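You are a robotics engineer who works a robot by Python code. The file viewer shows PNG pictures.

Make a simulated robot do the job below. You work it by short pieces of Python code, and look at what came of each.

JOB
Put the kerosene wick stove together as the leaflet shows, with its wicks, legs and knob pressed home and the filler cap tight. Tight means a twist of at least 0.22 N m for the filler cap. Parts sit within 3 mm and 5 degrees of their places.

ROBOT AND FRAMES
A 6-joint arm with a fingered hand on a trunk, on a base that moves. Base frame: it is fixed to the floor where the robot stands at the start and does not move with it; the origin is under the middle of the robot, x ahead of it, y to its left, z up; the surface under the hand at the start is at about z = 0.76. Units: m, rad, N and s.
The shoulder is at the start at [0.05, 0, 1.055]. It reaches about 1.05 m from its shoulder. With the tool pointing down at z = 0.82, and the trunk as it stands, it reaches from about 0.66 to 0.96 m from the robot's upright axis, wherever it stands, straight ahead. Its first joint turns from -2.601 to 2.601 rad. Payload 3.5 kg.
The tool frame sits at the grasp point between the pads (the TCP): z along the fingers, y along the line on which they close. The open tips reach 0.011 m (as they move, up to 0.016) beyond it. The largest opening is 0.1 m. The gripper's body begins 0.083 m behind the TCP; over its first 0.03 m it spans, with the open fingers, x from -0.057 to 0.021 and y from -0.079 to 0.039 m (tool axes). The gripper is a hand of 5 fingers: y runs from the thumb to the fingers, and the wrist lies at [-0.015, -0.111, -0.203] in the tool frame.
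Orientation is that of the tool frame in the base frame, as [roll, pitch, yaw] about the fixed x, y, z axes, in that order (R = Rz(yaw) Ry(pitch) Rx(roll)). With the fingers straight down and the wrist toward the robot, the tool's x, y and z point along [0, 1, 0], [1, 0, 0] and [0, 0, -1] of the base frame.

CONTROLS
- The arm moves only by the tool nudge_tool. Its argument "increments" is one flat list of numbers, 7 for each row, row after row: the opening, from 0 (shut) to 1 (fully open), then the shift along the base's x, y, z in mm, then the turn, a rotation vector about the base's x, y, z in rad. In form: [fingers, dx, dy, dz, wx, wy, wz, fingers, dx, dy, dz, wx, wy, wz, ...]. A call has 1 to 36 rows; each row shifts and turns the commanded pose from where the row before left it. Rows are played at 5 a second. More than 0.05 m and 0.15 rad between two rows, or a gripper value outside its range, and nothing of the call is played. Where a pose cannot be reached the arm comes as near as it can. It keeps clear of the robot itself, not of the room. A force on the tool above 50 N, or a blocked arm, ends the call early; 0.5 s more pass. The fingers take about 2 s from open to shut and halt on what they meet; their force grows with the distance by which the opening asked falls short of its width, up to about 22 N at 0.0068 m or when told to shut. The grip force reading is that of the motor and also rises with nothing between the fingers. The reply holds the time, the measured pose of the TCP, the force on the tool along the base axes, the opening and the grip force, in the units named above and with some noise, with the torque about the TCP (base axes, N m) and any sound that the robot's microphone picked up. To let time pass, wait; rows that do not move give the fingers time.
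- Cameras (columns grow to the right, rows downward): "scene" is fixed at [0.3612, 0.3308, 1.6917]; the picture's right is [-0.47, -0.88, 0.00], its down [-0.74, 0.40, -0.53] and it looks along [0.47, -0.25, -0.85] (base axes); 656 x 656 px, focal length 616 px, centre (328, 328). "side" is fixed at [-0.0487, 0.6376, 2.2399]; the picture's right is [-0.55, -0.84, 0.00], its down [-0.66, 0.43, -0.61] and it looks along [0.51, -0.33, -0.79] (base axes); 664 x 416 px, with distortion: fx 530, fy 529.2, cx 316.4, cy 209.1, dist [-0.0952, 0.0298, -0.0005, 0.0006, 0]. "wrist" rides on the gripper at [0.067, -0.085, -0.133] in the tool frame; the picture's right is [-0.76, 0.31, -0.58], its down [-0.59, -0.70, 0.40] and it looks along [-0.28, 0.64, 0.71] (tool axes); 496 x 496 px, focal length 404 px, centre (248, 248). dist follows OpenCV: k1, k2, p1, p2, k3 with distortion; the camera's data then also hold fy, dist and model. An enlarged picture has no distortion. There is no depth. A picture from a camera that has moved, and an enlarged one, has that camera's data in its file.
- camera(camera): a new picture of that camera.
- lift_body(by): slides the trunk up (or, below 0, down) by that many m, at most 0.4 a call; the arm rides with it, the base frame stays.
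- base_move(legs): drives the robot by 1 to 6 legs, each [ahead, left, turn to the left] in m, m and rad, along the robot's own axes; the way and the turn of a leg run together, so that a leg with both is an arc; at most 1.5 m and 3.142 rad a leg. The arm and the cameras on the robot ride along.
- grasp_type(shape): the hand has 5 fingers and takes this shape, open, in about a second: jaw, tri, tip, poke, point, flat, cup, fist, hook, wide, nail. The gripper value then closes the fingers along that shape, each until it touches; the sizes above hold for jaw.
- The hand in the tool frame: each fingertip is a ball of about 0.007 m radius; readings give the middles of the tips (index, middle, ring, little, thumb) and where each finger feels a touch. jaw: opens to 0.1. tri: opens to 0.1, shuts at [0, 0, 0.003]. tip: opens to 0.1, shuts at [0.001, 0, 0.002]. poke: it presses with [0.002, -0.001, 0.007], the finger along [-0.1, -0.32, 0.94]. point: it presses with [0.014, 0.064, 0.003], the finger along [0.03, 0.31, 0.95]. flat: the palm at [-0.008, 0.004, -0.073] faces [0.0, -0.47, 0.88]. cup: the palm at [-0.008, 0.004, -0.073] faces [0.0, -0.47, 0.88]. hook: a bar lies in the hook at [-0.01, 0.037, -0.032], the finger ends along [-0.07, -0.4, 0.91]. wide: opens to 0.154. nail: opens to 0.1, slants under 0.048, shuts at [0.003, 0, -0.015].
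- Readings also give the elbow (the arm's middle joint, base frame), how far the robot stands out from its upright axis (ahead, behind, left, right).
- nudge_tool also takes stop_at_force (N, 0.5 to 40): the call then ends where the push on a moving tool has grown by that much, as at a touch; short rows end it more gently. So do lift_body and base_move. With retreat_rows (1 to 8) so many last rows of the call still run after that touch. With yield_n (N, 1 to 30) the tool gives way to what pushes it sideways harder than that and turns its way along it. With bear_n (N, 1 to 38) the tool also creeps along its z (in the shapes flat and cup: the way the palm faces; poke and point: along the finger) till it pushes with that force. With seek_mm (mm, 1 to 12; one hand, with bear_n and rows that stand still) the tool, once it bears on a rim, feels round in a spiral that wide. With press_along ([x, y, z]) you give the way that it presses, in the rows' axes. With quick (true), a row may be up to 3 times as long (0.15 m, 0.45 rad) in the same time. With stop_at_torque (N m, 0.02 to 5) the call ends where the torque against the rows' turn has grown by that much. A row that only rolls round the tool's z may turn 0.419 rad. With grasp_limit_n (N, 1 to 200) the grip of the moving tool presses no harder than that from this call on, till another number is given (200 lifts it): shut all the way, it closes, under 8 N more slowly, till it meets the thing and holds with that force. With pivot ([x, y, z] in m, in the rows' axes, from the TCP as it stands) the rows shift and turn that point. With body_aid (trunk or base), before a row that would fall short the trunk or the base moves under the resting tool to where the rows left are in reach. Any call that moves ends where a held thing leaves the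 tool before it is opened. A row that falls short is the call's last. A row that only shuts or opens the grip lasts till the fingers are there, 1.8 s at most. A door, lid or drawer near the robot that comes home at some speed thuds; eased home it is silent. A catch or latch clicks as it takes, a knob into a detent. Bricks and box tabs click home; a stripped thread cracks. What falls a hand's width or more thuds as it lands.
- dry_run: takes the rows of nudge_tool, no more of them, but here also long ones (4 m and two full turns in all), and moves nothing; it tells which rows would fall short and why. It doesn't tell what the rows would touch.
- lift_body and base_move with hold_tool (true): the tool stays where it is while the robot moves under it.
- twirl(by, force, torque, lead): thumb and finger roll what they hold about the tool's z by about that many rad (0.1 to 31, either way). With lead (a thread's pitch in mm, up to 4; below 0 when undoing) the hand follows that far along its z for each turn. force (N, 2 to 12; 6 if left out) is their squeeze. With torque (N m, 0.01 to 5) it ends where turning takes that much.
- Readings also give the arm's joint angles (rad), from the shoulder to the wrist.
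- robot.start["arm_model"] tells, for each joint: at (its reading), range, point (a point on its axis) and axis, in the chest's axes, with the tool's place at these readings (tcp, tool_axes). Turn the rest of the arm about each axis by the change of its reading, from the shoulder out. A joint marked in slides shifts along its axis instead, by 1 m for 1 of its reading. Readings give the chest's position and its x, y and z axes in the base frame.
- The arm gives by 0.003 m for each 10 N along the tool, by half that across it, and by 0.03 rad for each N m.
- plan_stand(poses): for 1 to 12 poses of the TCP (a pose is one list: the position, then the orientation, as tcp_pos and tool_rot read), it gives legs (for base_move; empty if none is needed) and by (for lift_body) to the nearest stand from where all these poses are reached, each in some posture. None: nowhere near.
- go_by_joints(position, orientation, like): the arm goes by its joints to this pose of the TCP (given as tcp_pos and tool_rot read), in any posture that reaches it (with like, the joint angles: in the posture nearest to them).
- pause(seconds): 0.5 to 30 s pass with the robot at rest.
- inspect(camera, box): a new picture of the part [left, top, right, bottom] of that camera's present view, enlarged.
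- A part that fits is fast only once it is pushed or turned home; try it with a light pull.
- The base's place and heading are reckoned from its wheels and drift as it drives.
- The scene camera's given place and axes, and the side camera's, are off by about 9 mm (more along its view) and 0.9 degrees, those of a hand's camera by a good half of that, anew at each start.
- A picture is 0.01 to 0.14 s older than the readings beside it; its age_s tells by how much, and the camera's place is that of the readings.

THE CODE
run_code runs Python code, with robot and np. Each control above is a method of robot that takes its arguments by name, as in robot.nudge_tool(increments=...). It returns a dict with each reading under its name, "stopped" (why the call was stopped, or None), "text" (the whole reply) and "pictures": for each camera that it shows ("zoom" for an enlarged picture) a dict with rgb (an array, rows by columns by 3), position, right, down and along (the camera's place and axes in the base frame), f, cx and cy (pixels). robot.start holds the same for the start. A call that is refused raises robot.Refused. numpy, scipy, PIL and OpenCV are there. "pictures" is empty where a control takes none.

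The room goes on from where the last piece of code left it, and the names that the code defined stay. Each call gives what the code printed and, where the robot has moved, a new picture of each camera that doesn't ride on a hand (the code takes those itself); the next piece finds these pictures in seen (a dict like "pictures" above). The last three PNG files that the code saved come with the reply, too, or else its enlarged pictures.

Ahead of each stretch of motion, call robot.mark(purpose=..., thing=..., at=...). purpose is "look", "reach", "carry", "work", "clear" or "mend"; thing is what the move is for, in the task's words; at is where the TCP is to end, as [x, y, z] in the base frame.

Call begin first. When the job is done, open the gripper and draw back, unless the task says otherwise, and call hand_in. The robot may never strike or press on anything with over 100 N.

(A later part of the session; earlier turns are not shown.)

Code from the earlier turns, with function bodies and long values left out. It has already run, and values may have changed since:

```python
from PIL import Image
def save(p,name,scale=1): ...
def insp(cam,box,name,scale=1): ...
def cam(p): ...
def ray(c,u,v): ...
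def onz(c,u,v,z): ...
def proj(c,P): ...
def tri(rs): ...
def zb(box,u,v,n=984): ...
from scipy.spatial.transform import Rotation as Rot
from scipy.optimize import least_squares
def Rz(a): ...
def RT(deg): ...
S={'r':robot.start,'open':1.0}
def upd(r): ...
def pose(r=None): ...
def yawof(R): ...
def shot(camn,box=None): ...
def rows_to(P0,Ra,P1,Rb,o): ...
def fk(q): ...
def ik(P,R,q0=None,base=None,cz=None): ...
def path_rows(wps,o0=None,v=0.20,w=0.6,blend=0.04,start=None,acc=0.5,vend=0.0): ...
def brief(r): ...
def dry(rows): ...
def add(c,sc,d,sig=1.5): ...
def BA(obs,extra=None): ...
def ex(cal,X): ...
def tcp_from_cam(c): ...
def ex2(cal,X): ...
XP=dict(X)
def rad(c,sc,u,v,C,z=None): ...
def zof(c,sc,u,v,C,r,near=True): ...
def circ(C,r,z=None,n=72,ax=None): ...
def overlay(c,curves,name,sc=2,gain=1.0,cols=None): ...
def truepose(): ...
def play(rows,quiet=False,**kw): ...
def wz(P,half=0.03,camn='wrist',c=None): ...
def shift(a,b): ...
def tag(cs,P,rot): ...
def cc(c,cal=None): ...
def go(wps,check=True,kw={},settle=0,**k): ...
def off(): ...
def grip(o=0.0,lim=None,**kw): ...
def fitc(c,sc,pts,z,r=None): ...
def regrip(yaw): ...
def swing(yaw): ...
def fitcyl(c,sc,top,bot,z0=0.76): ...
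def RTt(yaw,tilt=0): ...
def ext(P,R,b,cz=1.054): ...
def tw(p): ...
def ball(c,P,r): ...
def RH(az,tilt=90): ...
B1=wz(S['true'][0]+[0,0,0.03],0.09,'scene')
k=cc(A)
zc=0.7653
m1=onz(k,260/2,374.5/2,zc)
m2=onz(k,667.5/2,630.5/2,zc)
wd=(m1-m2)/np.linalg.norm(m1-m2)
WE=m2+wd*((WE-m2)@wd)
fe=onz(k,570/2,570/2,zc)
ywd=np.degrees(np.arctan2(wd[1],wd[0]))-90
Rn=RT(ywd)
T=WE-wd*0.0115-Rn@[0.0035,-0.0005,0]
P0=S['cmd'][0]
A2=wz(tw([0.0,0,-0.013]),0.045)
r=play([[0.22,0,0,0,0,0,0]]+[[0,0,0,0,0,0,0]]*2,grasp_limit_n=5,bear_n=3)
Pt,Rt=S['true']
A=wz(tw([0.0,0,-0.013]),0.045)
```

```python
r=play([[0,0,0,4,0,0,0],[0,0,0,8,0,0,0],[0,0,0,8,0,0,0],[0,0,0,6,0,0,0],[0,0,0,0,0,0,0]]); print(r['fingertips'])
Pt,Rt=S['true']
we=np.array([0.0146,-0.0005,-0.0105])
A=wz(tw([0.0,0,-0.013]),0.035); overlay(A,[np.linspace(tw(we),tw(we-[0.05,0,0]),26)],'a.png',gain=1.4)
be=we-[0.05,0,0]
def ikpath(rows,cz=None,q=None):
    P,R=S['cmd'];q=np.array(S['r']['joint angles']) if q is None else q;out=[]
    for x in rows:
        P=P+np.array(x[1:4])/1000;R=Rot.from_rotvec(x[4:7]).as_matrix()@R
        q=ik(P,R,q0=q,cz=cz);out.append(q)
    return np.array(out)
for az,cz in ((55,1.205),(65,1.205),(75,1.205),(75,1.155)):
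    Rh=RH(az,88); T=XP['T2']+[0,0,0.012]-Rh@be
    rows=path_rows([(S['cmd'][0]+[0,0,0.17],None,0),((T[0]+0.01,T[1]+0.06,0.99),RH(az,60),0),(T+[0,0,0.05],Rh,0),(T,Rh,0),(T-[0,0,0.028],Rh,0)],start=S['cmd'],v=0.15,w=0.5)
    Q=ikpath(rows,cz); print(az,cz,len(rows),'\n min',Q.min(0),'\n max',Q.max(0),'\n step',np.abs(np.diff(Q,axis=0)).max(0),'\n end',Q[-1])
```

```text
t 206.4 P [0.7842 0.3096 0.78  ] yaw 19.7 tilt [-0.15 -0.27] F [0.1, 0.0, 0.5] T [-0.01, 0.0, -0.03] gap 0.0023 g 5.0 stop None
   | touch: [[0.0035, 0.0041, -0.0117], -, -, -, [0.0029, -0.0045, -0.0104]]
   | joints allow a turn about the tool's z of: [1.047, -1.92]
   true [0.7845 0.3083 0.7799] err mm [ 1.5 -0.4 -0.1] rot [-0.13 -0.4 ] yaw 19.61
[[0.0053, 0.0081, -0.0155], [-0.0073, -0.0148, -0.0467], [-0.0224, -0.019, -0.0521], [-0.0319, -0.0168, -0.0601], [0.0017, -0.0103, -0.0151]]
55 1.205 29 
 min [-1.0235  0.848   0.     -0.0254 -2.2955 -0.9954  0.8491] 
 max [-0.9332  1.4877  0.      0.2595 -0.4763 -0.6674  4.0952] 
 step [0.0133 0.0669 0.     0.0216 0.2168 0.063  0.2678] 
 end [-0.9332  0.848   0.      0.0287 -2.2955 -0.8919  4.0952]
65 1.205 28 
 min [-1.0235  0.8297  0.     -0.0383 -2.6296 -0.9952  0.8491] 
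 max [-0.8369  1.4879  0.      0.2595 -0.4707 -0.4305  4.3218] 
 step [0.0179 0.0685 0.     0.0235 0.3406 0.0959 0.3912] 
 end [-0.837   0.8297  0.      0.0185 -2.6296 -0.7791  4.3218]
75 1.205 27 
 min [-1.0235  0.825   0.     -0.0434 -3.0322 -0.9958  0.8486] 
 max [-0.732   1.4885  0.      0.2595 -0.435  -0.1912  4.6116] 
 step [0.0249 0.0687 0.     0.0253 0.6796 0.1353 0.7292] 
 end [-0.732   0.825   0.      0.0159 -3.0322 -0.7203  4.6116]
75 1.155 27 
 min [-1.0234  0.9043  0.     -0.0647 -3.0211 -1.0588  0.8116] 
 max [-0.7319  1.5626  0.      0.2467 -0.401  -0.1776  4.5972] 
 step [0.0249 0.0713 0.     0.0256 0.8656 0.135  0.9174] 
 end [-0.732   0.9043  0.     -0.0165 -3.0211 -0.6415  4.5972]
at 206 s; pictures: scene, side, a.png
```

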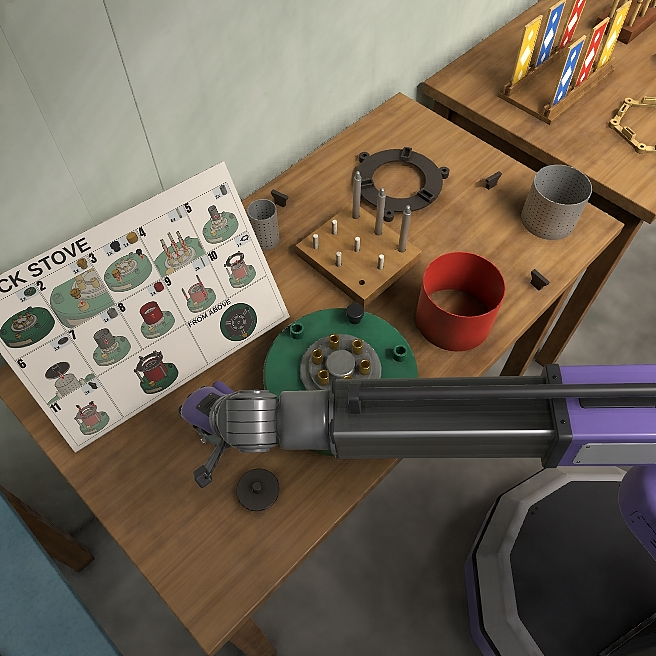

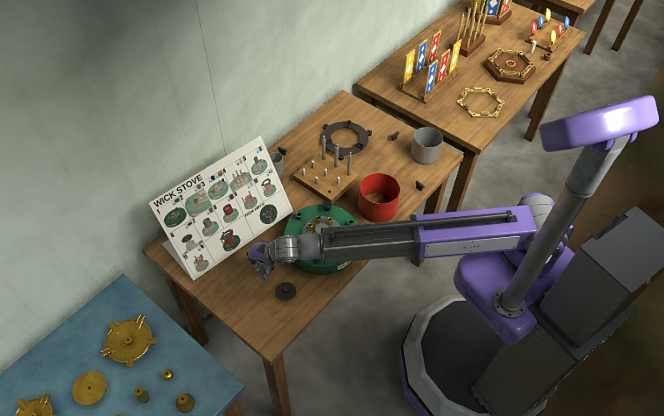

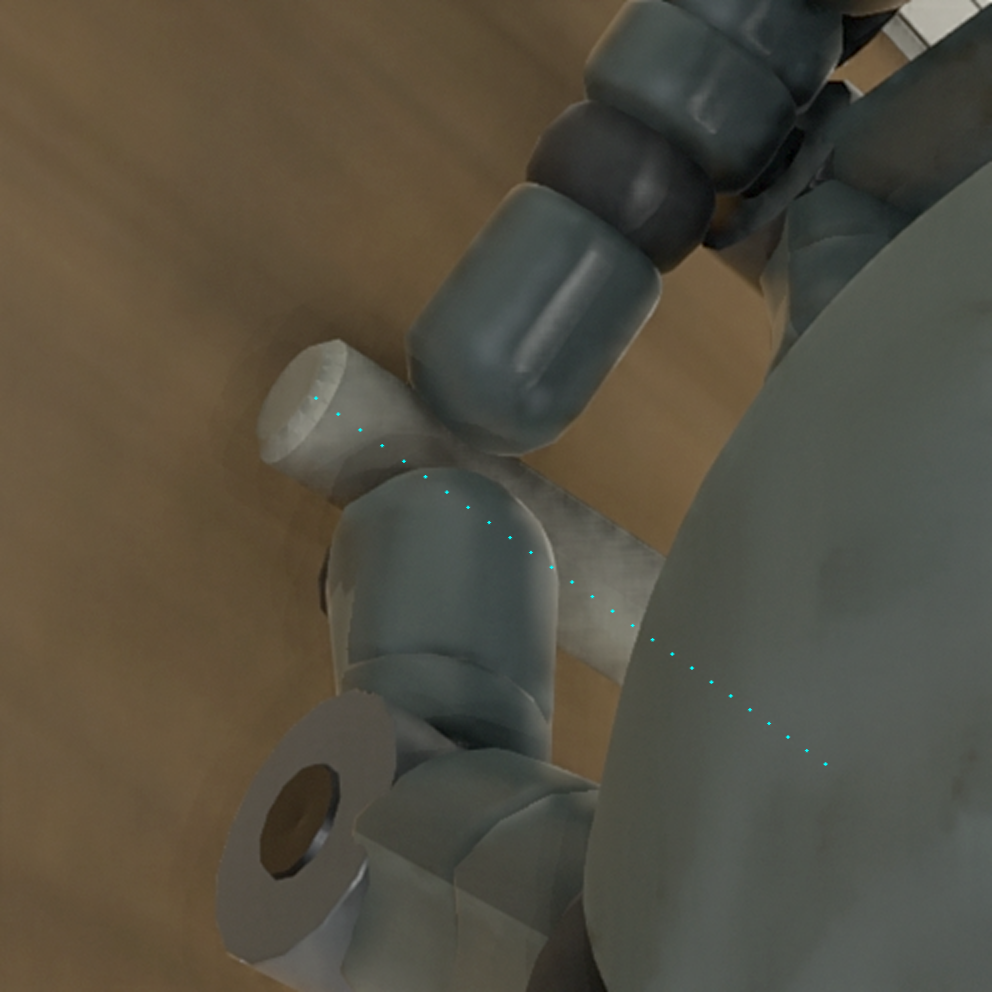

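```python
print(S['r']['trunk travel left (down, up)'],S['r']['chest position'])
cz=S['r']['chest position'][2]+0.15
q0=np.array(S['r']['joint angles']); bb=S['r']['robot x, y, heading']
def fkw(q,cz): 
    P,R=fk(q); B=Rz(0); return B@P+np.array([bb[0],bb[1],cz]),B@R
HP=np.array([[0,0,0],[-0.036,0,-0.01],[-0.058,0.02,-0.05],[-0.058,0.03,-0.1],[-0.058,-0.06,-0.12],[0.08,-0.1,-0.133],[0.015,0.057,-0.045],[0,-0.052,-0.012],[-0.06,-0.111,-0.203]])
for az in (55,60):
    Rh=RH(az,88); T=XP['T2']+[0,0,0.010]-Rh@be
    u=np.array([np.cos(np.radians(52)),np.sin(np.radians(52)),0])
    for nm,TT in (('pre',T+u*0.04+[0,0,0.04]),('hover',T),('down',T-[0,0,0.028])):
        q=ik(TT,Rh,q0=[-0.93,0.9,0,0.03,0.8,0.8,1.0],cz=cz); print(az,nm,TT,q)
        if nm=='pre': q1=q
    for t in np.linspace(0,1,6):
        P,R=fkw(q0+(q1-q0)*t,cz); print('   ',P,'lowest',(P+HP@R.T)[:,2].min().round(3))
```

```text
[-0.55, 0.16] [0.2664, -0.3468, 1.0548]
55 pre [0.7742 0.0938 0.9429] [-0.9306  1.0004  0.      0.0208  0.95    0.7951  0.7955]
55 hover [0.7496 0.0623 0.9029] [-0.9333  0.8878  0.      0.0119  0.8715  0.866   0.9141]
55 down [0.7496 0.0623 0.8749] [-0.9334  0.8452  0.      0.03    0.8449  0.8939  0.9559]
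    [0.7833 0.3076 0.9318] lowest 0.932
    [0.7388 0.3327 0.896 ] lowest 0.892
    [0.7156 0.3331 0.8983] lowest 0.881
    [0.723  0.2967 0.9193] lowest 0.892
    [0.7512 0.2158 0.9381] lowest 0.893
    [0.7755 0.0923 0.9429] lowest 0.887
60 pre [0.7734 0.0944 0.9429] [-0.8886  0.9915  0.      0.014   0.7986  0.7175  0.9069]
60 hover [0.7487 0.0628 0.9029] [-0.8869  0.8772  0.      0.0056  0.7137  0.7999  1.0223]
60 down [0.7487 0.0628 0.8749] [-0.887   0.8345  0.      0.024   0.6878  0.8326  1.0601]
    [0.7833 0.3076 0.9318] lowest 0.932
    [0.7463 0.3231 0.893 ] lowest 0.89
    [0.7257 0.3179 0.8896] lowest 0.874
    [0.7299 0.2814 0.907 ] lowest 0.881
    [0.7525 0.2065 0.9286] lowest 0.885
    [0.7747 0.0928 0.9429] lowest 0.887
at 206 s; pictures: none, as the robot has not moved
```

```python
az=57; Rh=RH(az,88); Th=XP['T2']+[0,0,0.010]-Rh@be; Tp=Th+u*0.04+[0,0,0.045]
robot.mark(purpose='carry',thing='first wick',at=[float(Th[0]),float(Th[1]),0.877])
r=upd(robot.lift_body(by=0.155)); brief(r)
q1=ik(Tp,Rh,q0=[-0.93,0.9,0,0.03,0.8,0.8,1.0]); print(q1)
r=upd(robot.go_by_joints(position=[float(x) for x in Tp],orientation=[float(x) for x in Rot.from_matrix(Rh).as_euler('xyz')],like=[float(x) for x in q1]))
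print(r['text'])
S['true']=truepose(); S['cmd']=(Tp,Rh); Pt,Rt=S['true']; print(Pt-Tp,np.degrees(Rot.from_matrix(Rt@Rh.T).as_rotvec()))
A=wz(tw([0.0,0,-0.013]),0.035); overlay(A,[np.linspace(tw(we),tw(we-[0.05,0,0]),26)],'a.png',gain=1.4)
B1=wz(tw(be)+[-0.01,-0.01,-0.01],0.06,'scene'); overlay(B1,[np.linspace(tw(we),tw(be),26),circ(tw(be),.005),circ(XP['T2'],.0085)],'b.png',sc=1.5,gain=1.3)
```

```text
t 208.8 P [0.7853 0.309  0.9332] yaw 19.7 tilt [-0.15 -0.27] F [-0.3, 0.0, -0.7] T [0.0, -0.01, -0.02] gap 0.0023 g 4.8 stop None
   | touch: [[0.0025, 0.0041, -0.0119], -, -, -, [0.0034, -0.0049, -0.0112]]
[-0.9142  1.0013  0.      0.0164  0.8966  0.7601  0.8316]
Traceback (most recent call last):
  File "code64", line 6, in <module>
    r=upd(robot.go_by_joints(position=[float(x) for x in Tp],orientation=[float(x) for x in Rot.from_matrix(Rh).as_euler('xyz')],like=[float(x) for x in q1]))
          ~~~~~~~~~~~~~~~~~~^^^^^^^^^^^^^^^^^^^^^^^^^^^^^^^^^^^^^^^^^^^^^^^^^^^^^^^^^^^^^^^^^^^^^^^^^^^^^^^^^^^^^^^^^^^^^^^^^^^^^^^^^^^^^^^^^^^^^^^^^^^^^^^^^
Refused: it found no way there; nothing moved
at 209 s; pictures: scene, side
```

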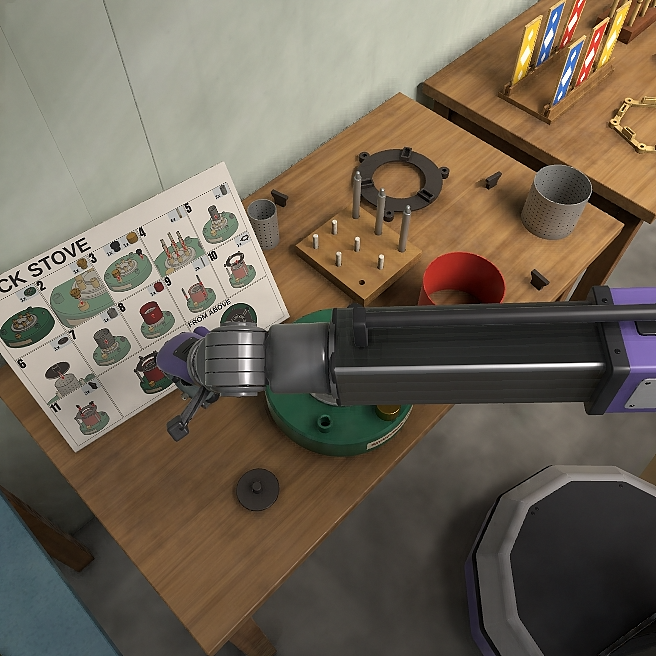

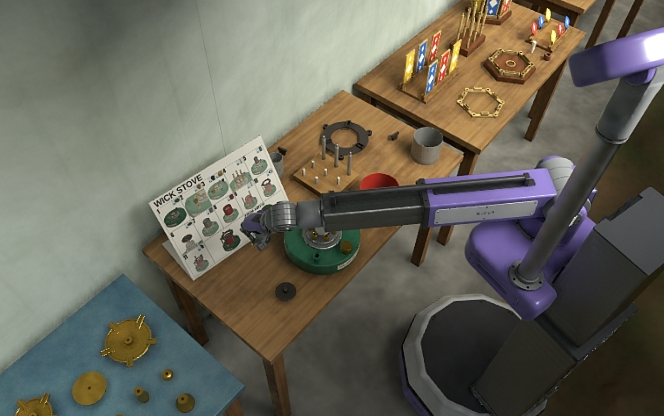

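```python
S['true']=truepose(); S['cmd']=S['true']
cz=S['r']['chest position'][2]; q0=np.array(S['r']['joint angles']); print(q0,cz)
def joint_rows(q0,q1,Pend,Rend,n=28,o=0,mid=None):
    P0,Ra=S['cmd']; Pa,Rfa=fkw(q0,cz); Pb,Rfb=fkw(q1,cz)
    rows=[];pp_,rp=P0,Ra
    for i in range(1,n+1):
        s=i/n; t=s*s*(3-2*s)*0.5+0.5*s
        q=q0+(q1-q0)*t
        if mid is not None: q=q+np.array(mid)*4*t*(1-t)
        P,R=fkw(q,cz); P=P+(P0-Pa)*(1-t)+(Pend-Pb)*t
        R=Rot.from_rotvec(Rot.from_matrix(Ra@Rfa.T).as_rotvec()*(1-t)+Rot.from_matrix(Rend@Rfb.T).as_rotvec()*t).as_matrix()@R
        rows.append([o,*((P-pp_)*1000),*Rot.from_matrix(R@rp.T).as_rotvec()]);pp_,rp=P,R
    return rows
for az in (57,70,85):
    Rh=RH(az,88); Th=XP['T2']+[0,0,0.010]-Rh@be; Tp=Th+u*0.04+[0,0,0.045]
    q1=ik(Tp,Rh,q0=[-0.93,0.9,0,0.03,0.8,0.8,1.0])
    rows=joint_rows(q0,q1,Tp,Rh)
    print(az,q1,dry(rows))
```

```text
[-1.025  1.473  0.     0.23  -0.475 -0.995  0.846] 1.207
57 [-0.9142  1.0013  0.      0.0164  0.8966  0.7601  0.8316] every row is in reach
70 [-0.7968  0.9861  0.      0.005   0.4082  0.5946  1.2127] every row is in reach
85 [-0.6554  0.9926  0.      0.0098 -0.3331  0.575   1.8278] every row is in reach
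at 209 s; pictures: scene, side
```

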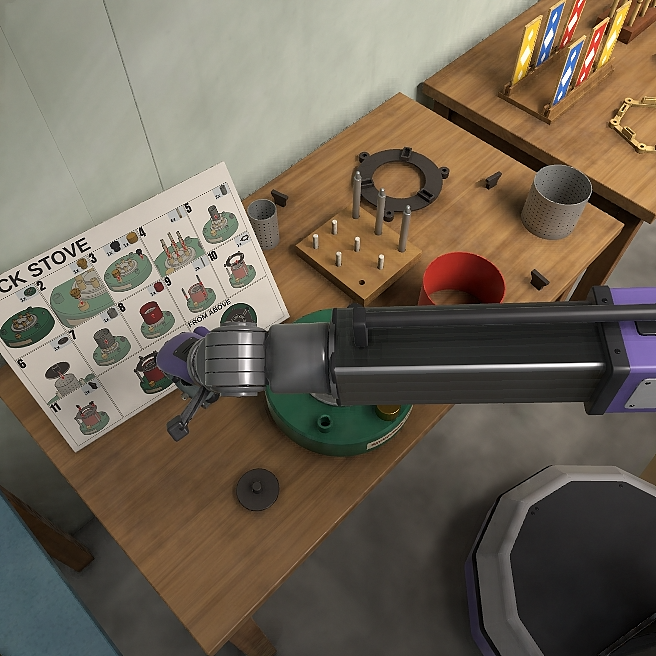

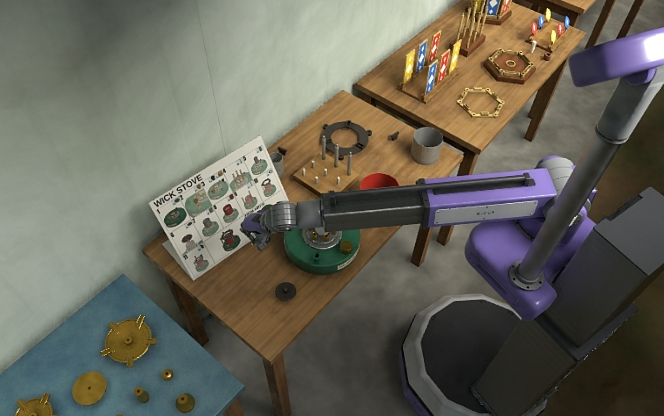

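```python
az=62; Rh=RH(az,88); Th=XP['T2']+[0,0,0.010]-Rh@be; Tp=Th+u*0.035+[0,0,0.035]
q1=ik(Tp,Rh,q0=[-0.93,0.9,0,0.03,0.8,0.8,1.0]); print(q1)
rows=joint_rows(q0,q1,Tp,Rh,n=26,mid=[0,0.05,0,-0.02,0,0,0])+[[0]*7]
t=dry(rows); print(t,np.linalg.norm(np.array(rows)[:,4:],axis=1).max()); assert t.startswith('every')
r=play(rows); print(r['joint angles'],r['chest position'])
Pt,Rt=S['true']; print(Pt-Tp,np.degrees(Rot.from_matrix(Rt@Rh.T).as_rotvec()))
A=wz(tw([0.0,0,-0.013]),0.035); overlay(A,[np.linspace(tw(we),tw(we-[0.05,0,0]),26)],'a.png',gain=1.4)
B1=wz(tw(be)+[-0.01,-0.01,-0.01],0.06,'scene'); overlay(B1,[np.linspace(tw(we),tw(be),26),circ(tw(be),.005),circ(XP['T2'],.0085)],'b.png',sc=1.5,gain=1.3)
```

```text
[-0.8705  0.9708  0.      0.0117  0.7153  0.7024  0.9779]
every row is in reach 0.08851842871093277
t 214.5 P [0.7694 0.0913 0.9404] yaw -28.0 tilt [ 77.96 -41.45] F [0.5, -0.3, 0.0] T [-0.03, -0.01, -0.01] gap 0.002 g 4.7 stop None
   | touch: [[0.0033, 0.0039, -0.011], -, -, -, [0.003, -0.0029, -0.0101]]
   | joints allow a turn about the tool's z of: [0.0, -4.189]
   true [0.7713 0.0898 0.9406] err mm [ 1.4 -0.9  2.8] rot [ 78.02 -41.51] yaw -28.10
[-0.873, 0.976, 0.0, 0.01, 0.714, 0.705, 0.983] [0.2655, -0.3461, 1.206]
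[ 0.0014 -0.0009  0.0028] [ 0.406  -0.0394 -0.0965]
at 214 s; pictures: scene, side, a.png, b.png
```

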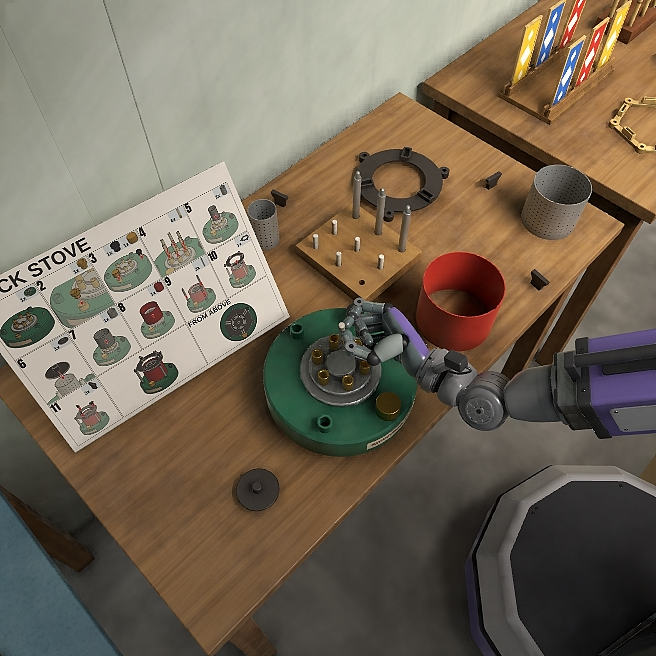

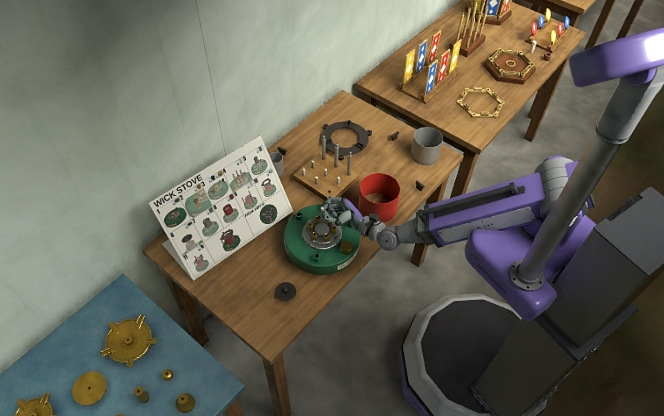

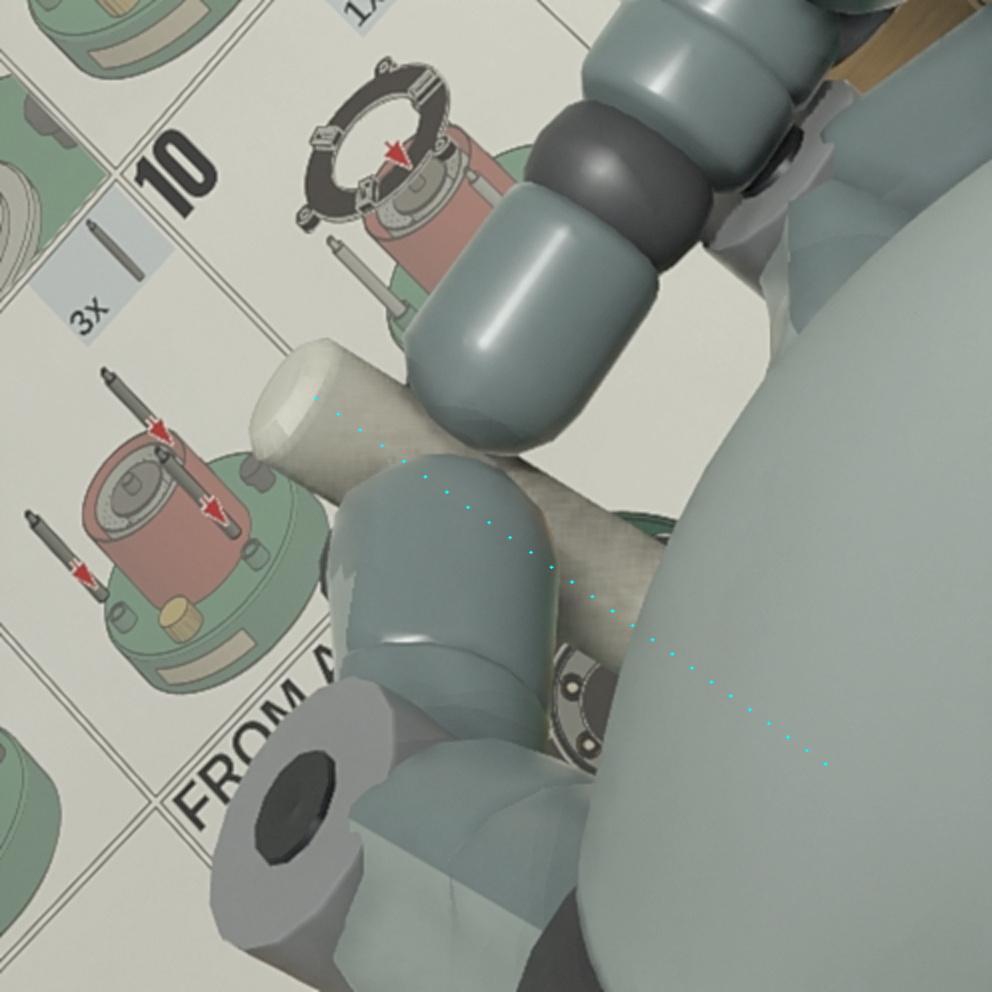

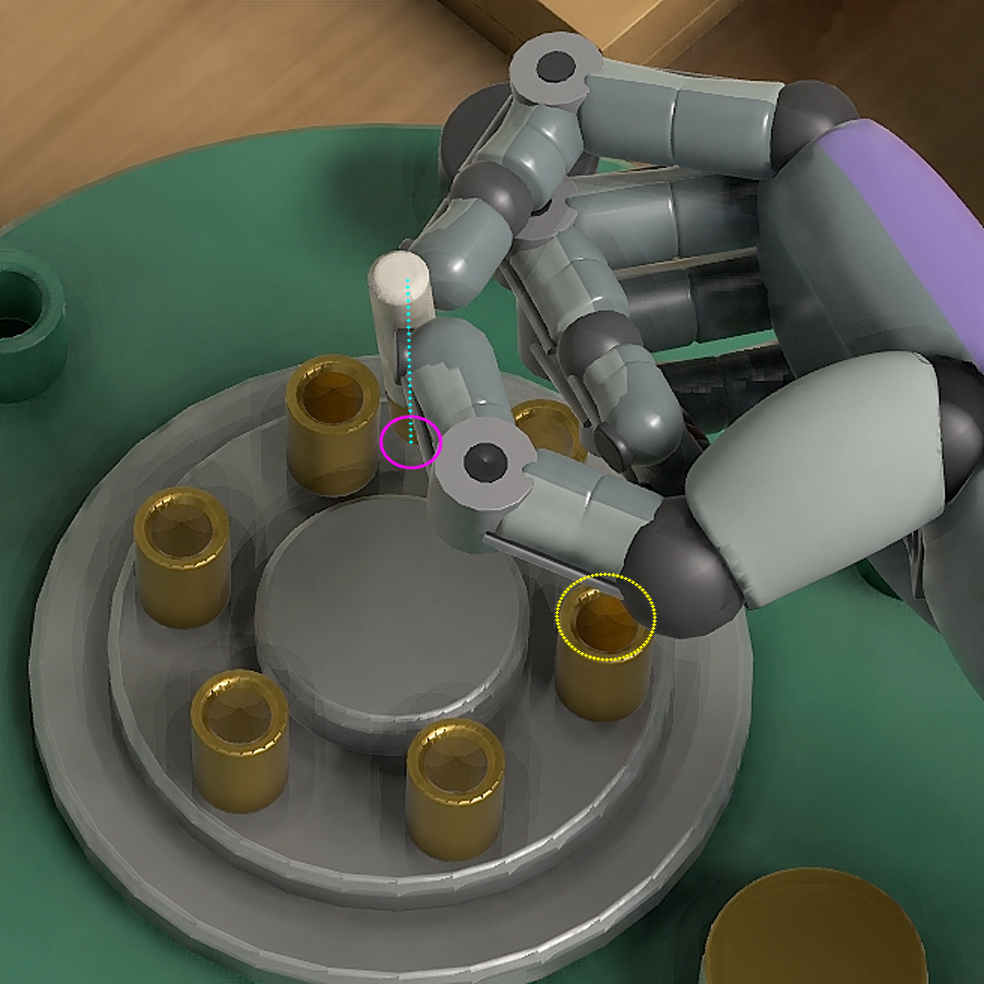

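```python
def fitrod(views,p0,d0,r,ends=(),prior=None):
    """views: list of (cam,scale,[silhouette pts]); ends: (cam,scale,u,v) of the end point p. scene gets a free 3D offset"""
    d0=np.array(d0,float)/np.linalg.norm(d0); e1=np.cross(d0,[1,0.3,0.1]);e1/=np.linalg.norm(e1);e2=np.cross(d0,e1)
    def un(x):
        d=d0+x[3]*e1+x[4]*e2; return np.array(p0)+x[:3],d/np.linalg.norm(d),x[5:8]
    def f(x):
        p,d,o3=un(x);res=[]
        for c,sc,pts in views:
            k=cc(c);oo=o3 if c['name']!='wrist' else 0;sg=0.00015 if c['name']=='wrist' else 0.00025
            for uu,vv in pts:
                o,w_=ray(k,uu/sc,vv/sc);n=np.cross(w_,d);res.append((abs((o+oo-p)@n)/np.linalg.norm(n)-r)/sg)
        for c,sc,uu,vv in ends:
            o,w_=ray(cc(c),uu/sc,vv/sc);oo=o3 if c['name']!='wrist' else 0;res+=list(np.cross(p-o-oo,w_)/0.0003)
        res+=list(o3/0.001)+list(x[:3]/0.002)+list(x[3:5]/0.15)
        return np.array(res)
    s=least_squares(f,np.zeros(8),x_scale=1e-3);sd=np.sqrt(np.diag(np.linalg.inv(s.jac.T@s.jac)))
    return (*un(s.x),np.sqrt(np.mean(s.fun**2)),sd)
p,d,o3,e,sd=fitrod([(A,2,[(333,339),(408,388),(520,457),(600,505),(668,545),(263,460),(338,506),(560,637),(620,672)]),(B1,1.5,[(369,280),(378,340),(386,390),(391,425),(430,280),(434,318)])],tw(we),[0,0,-1],0.005,[(A,2,288,396),(B1,1.5,399,277)])
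print(Rt.T@(p-Pt),Rt.T@d,d,o3,e,sd)
print('be in tool',Rt.T@(p+d*0.05-Pt))
overlay(B1,[np.linspace(p,p+d*.05,26)-o3,circ(p+d*.05-o3,.005),circ(XP['T2'],.0085)],'b.png',sc=1.5,gain=1.3)
```

```text
[ 0.0155  0.0002 -0.0079] [-0.9968  0.047  -0.0648] [-0.0047 -0.103  -0.9947] [0.0008 0.0009 0.0003] 0.7477208638466867 [0.0007 0.0004 0.0004 0.0036 0.008  0.0007 0.0006 0.0009]
be in tool [-0.0343  0.0025 -0.0111]
at 214 s; pictures: b.png
```

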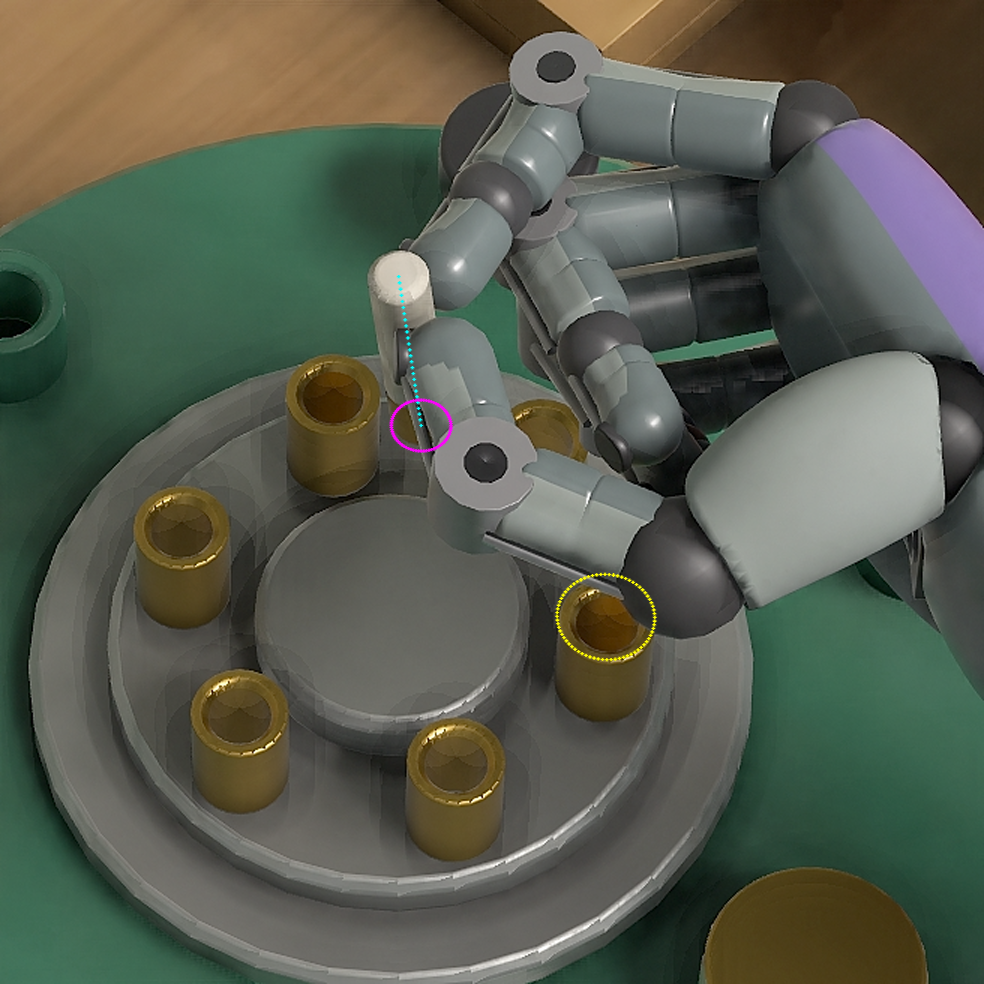

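```python
weT=Rt.T@(p-Pt); dT=Rt.T@d; beT=weT+dT*0.05; O3=np.array([0.0008,0.0008,0])
Rh2=Rz(np.radians(3))@Rot.from_rotvec([np.radians(2.7),0,0]).as_matrix()@S['cmd'][1]
Rtrue2=Rh2@S['cmd'][1].T@Rt; print(Rtrue2@dT)
Tt=XP['T2']+O3+[0,0,0.005]-Rtrue2@beT
print(ik(Tt,Rh2),((Tt-[0,0,0.017])+HP@Rtrue2.T))
o_=off()
r=go([(Tt+o_+u*0.008+[0,0,0.018],Rh2,0),(Tt+o_,Rh2,0)],v=0.05,settle=2)
Pt,Rt=S['true']; print('be',tw(beT),'tube',XP['T2']+O3)
A=wz(tw([0.0,0,-0.013]),0.035); overlay(A,[np.linspace(tw(weT),tw(beT),26)],'a.png',gain=1.4)
B1=wz(tw(beT),0.03,'scene'); overlay(B1,[np.linspace(tw(weT),tw(beT),26)-O3,circ(tw(beT)-O3,.005,n=24),circ(XP['T2'],.0085,n=36)],'b.png',sc=2,gain=1.3)
im=Image.open('b.png'); im.crop((330,300,980,950)).resize((975,975),Image.LANCZOS).save('b.png')
```

```text
[-0.0018 -0.0562 -0.9984]
[-0.8427  0.8497  0.      0.0094  0.5184  0.7822  1.2115] [[ 0.7462  0.0641  0.8804]
 [ 0.7414  0.0558  0.8442]
 [ 0.7422  0.0116  0.8212]
 [ 0.73   -0.0379  0.8203]
 [ 0.6401 -0.0179  0.8223]
 [ 0.6007 -0.0158  0.9611]
 [ 0.779  -0.0011  0.8933]
 [ 0.6941  0.0752  0.8815]
 [ 0.5587 -0.0714  0.8205]]
t 216.3 P [0.7446 0.0647 0.8981] yaw -24.9 tilt [ 82.47 -37.5 ] F [0.5, -0.5, 0.9] T [-0.03, -0.02, -0.01] gap 0.002 g 5.2 stop None
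   | mean force: [-0.33, 0.11, 0.04]
   | touch: [[0.0027, 0.004, -0.0114], -, -, -, [0.0023, -0.0042, -0.0101]]
   | joints allow a turn about the tool's z of: [0.0, -4.189]
   true [0.7441 0.064  0.8975] err mm [-0.7 -0.9  2.9] rot [ 82.44 -37.53] yaw -25.00
be [0.7413 0.0535 0.863 ] tube [0.7432 0.0537 0.8578]
at 216 s; pictures: scene, side, a.png, b.png
```

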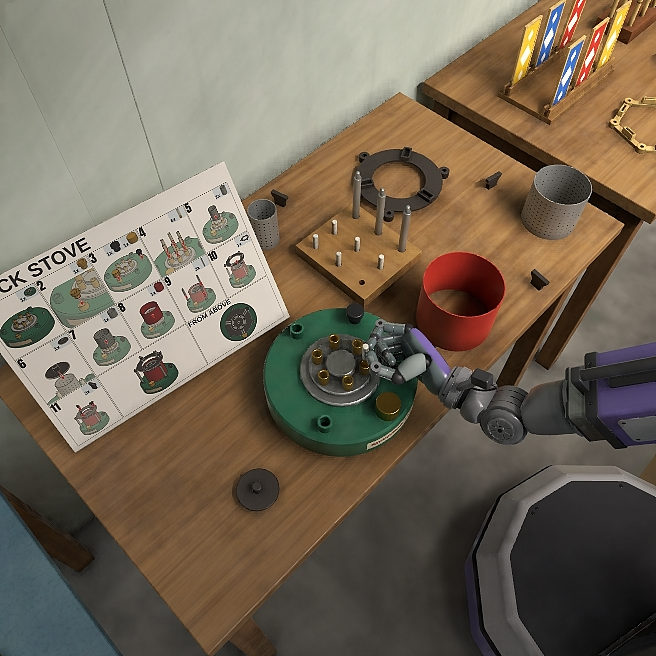

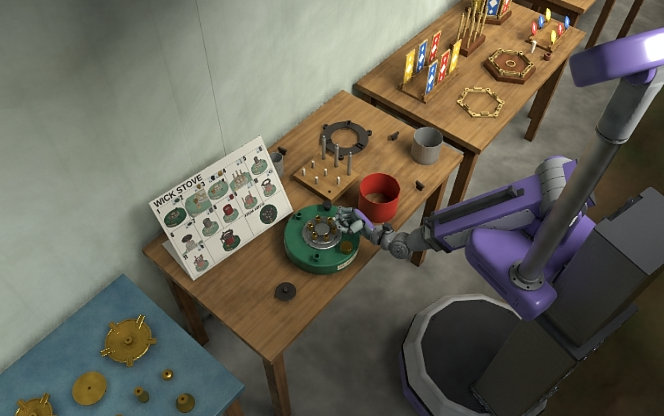

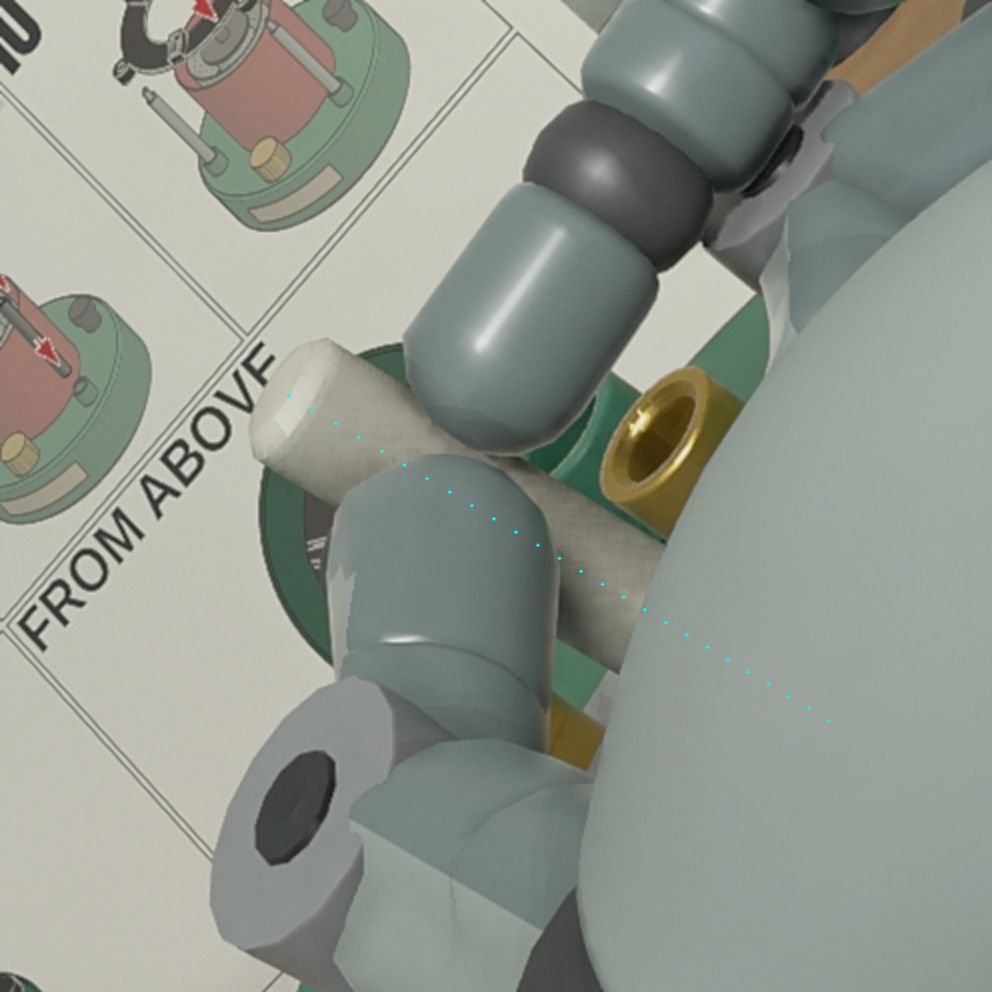

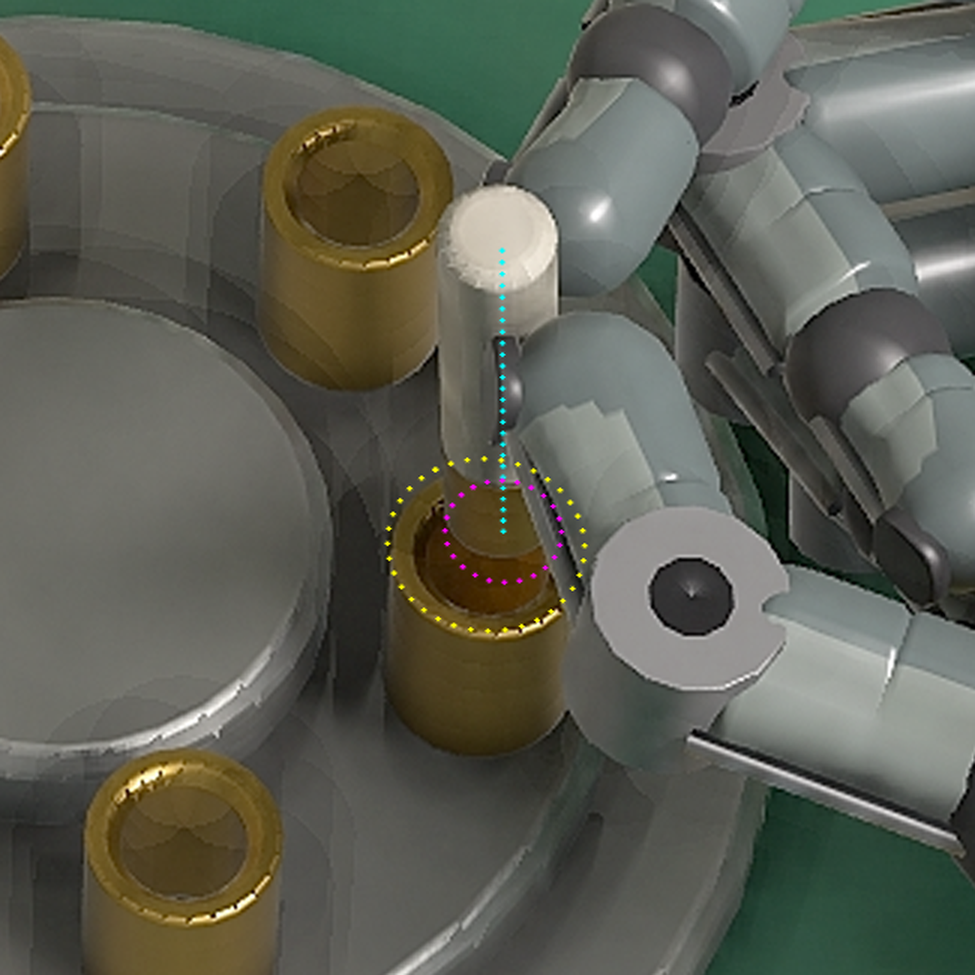

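```python
def uvc(x,y): return (330+x/1.5)/2,(300+y/1.5)/2
kS=cc(B1); kW=cc(A)
tube_uv=proj(kS,XP['T2']); so=np.array(uvc(487,548))-tube_uv
def f(dl):
    r1=(proj(kS,tw(weT)+dl)+so-uvc(498,232))/1.5
    r2=(proj(kS,tw(beT)+dl)+so-uvc(502,515))/2.5
    r3=(proj(kW,XP['T0']-dl)-[655/2,437/2])/3
    return np.r_[r1,r2,r3,dl/0.003]
s=least_squares(f,np.zeros(3),x_scale=1e-3); dl=s.x; print(dl,s.fun)
err=XP['T2']-(tw(beT)+dl); print(err)
dd=Rt@dT
r=play([[0,err[0]*500,err[1]*500,-1.5,0,0,0]]*2+[[0,dd[0]*2,dd[1]*1,-2,0,0,0]]*8,stop_at_force=2.0)
Pt,Rt=S['true']; print('be',tw(beT)+dl,'tube',XP['T2'])
B1=wz(XP['T2']+[0,0,.005],0.03,'scene'); overlay(B1,[circ(XP['T2'],.0085,n=36)],'b.png',sc=2,gain=1.3)
im=Image.open('b.png'); im.crop((330,300,980,950)).resize((975,975),Image.LANCZOS).save('b.png')
```

```text
[ 0.0011 -0.0016  0.0002] [ 0.2363 -0.189  -0.2045 -0.3246  0.1014 -0.7957  0.376  -0.5251  0.0704]
[ 0.      0.001  -0.0054]
t 217.7 P [0.7457 0.0651 0.8942] yaw -24.9 tilt [ 82.47 -37.5 ] F [-0.6, 0.1, -1.1] T [-0.04, 0.03, -0.01] gap 0.001 g 4.0 stop stopped in row 4: the force on the tool changed by as much as was asked; the commanded pose now lies on the row's line, as far along as the tool got
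   | touch: [[0.002, 0.004, -0.0111], -, -, -, [0.0018, -0.0052, -0.0097]]
   | joints allow a turn about the tool's z of: [0.0, -4.189]
   | stopped in row 4: the force on the tool changed by as much as was asked; the commanded pose now lies on the row's line, as far along as the tool got
   true [0.7458 0.0647 0.8938] err mm [0. 0. 0.] rot [ 82.43 -37.49] yaw -25.01
be [0.744  0.0526 0.8596] tube [0.7424 0.0529 0.8578]
at 218 s; pictures: scene, side, b.png
```

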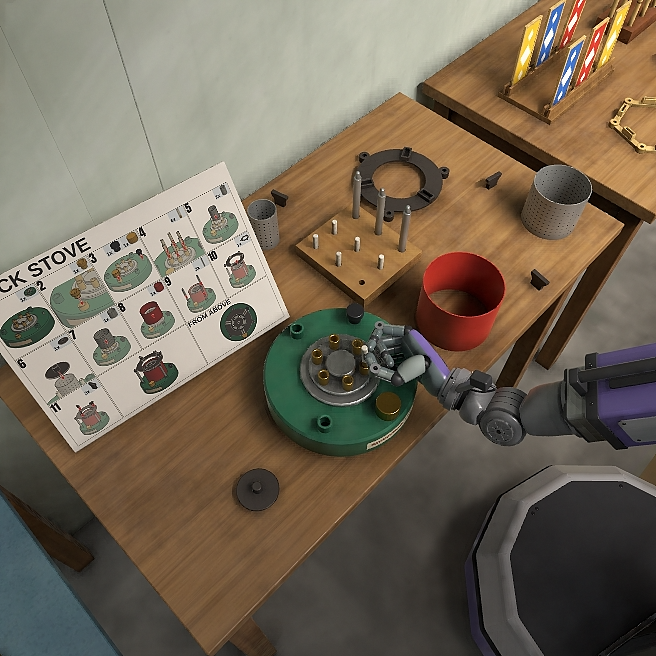

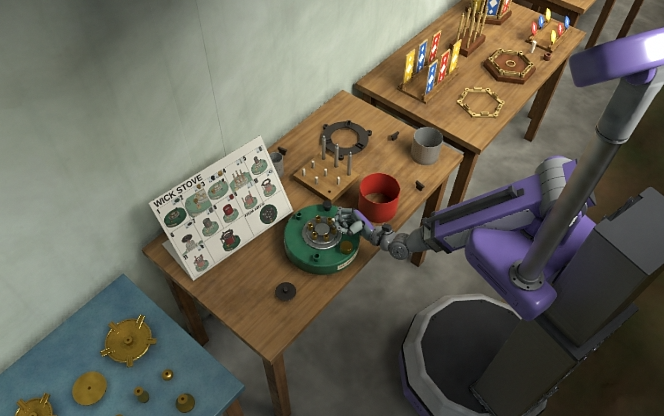

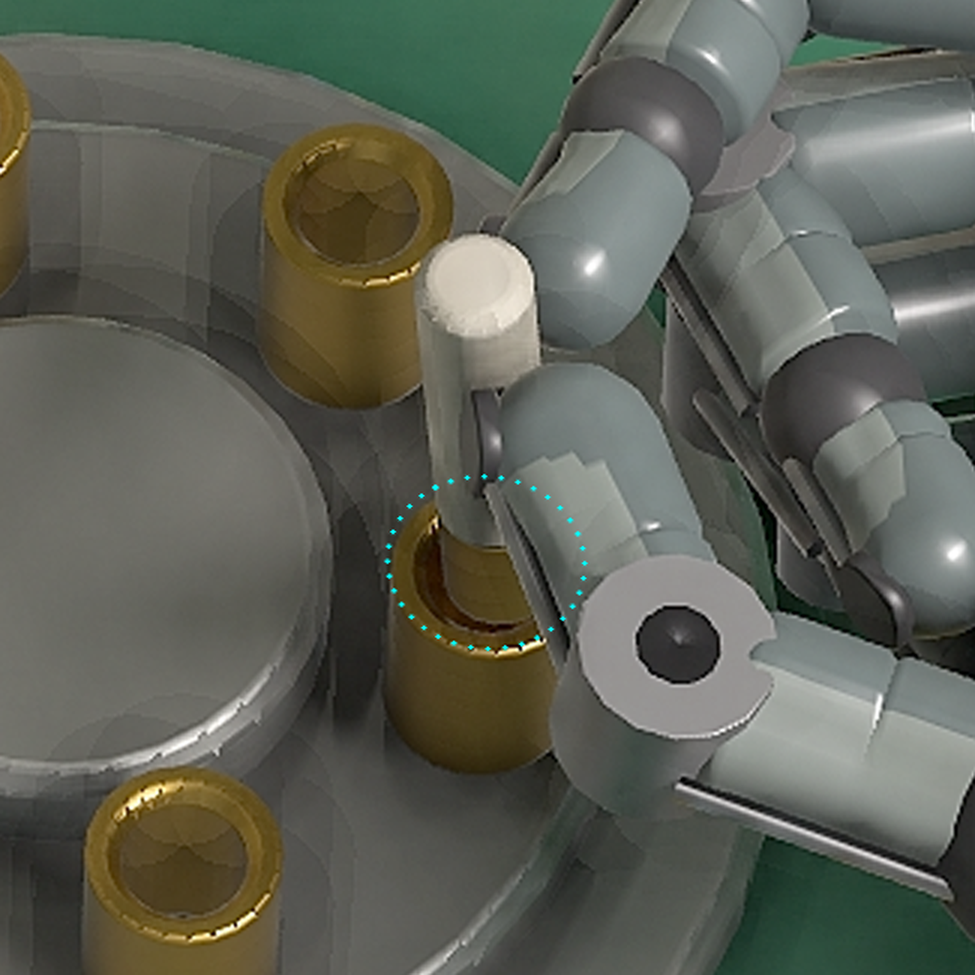

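```python
def tubepic(k='T2',name='b.png'):
    B1=wz(XP[k]+[0,0,.005],0.03,'scene'); overlay(B1,[circ(XP[k],.0085,n=36)],name,sc=2,gain=1.3)
    im=Image.open(name); im.crop((330,300,980,950)).resize((975,975),Image.LANCZOS).save(name); return B1
r=play([[0,0.4,1.3,0,0,0,0],[0]*7,[0]*7])
print('be',tw(beT)+dl,'tube',XP['T2']); B1=tubepic()
```

```text
t 218.4 P [0.7458 0.0664 0.8941] yaw -25.0 tilt [ 82.36 -37.63] F [-1.1, 0.8, 0.4] T [-0.04, 0.07, -0.09] gap 0.0007 g 3.7 stop None
   | mean force: [-0.9, 0.08, 0.34]
   | touch: [[0.0002, 0.0037, -0.0099], -, -, [-0.0543, 0.0224, -0.0763], [0.0008, -0.0047, -0.007]]
   | joints allow a turn about the tool's z of: [0.0, -4.189]
   true [0.7461 0.066  0.8924] err mm [-0.1 -0.  -1.4] rot [ 82.21 -37.62] yaw -25.11
be [0.7443 0.0538 0.8582] tube [0.7424 0.0529 0.8578]
at 218 s; pictures: scene, side, b.png
```

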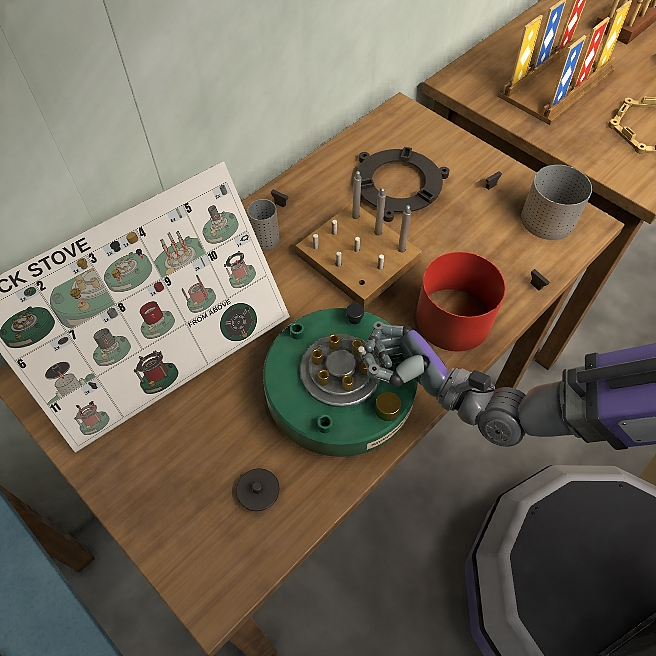

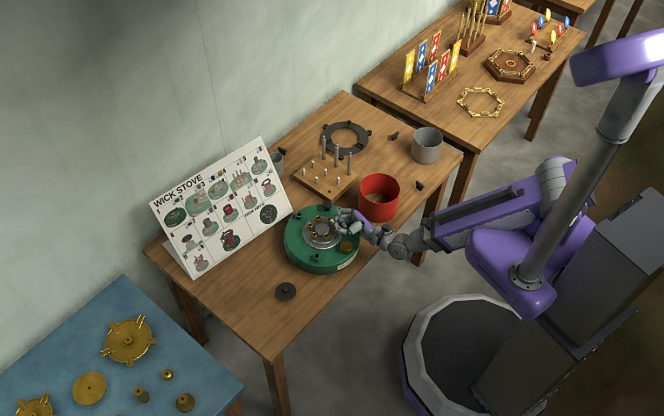

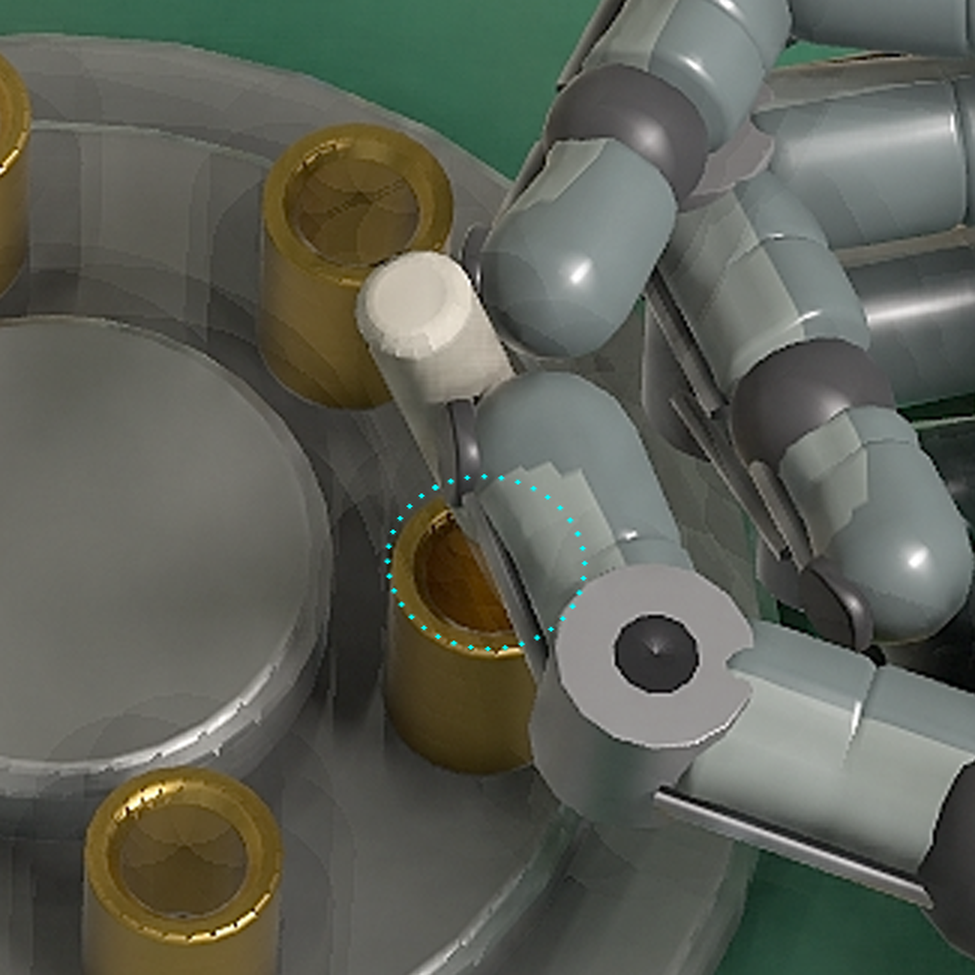

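```python
B1=tubepic(name='a.png'); S['true']=truepose()
A=wz(tw([0.0,0,-0.013]),0.035); overlay(A,[np.linspace(tw(weT),tw(beT),26)],'b.png',gain=1.4)
B2=wz(XP['T2']+[0,0,.005],0.04,'side'); save(B2,'c.png',1.5)
```

```text
at 218 s; pictures: a.png, b.png, c.png
```

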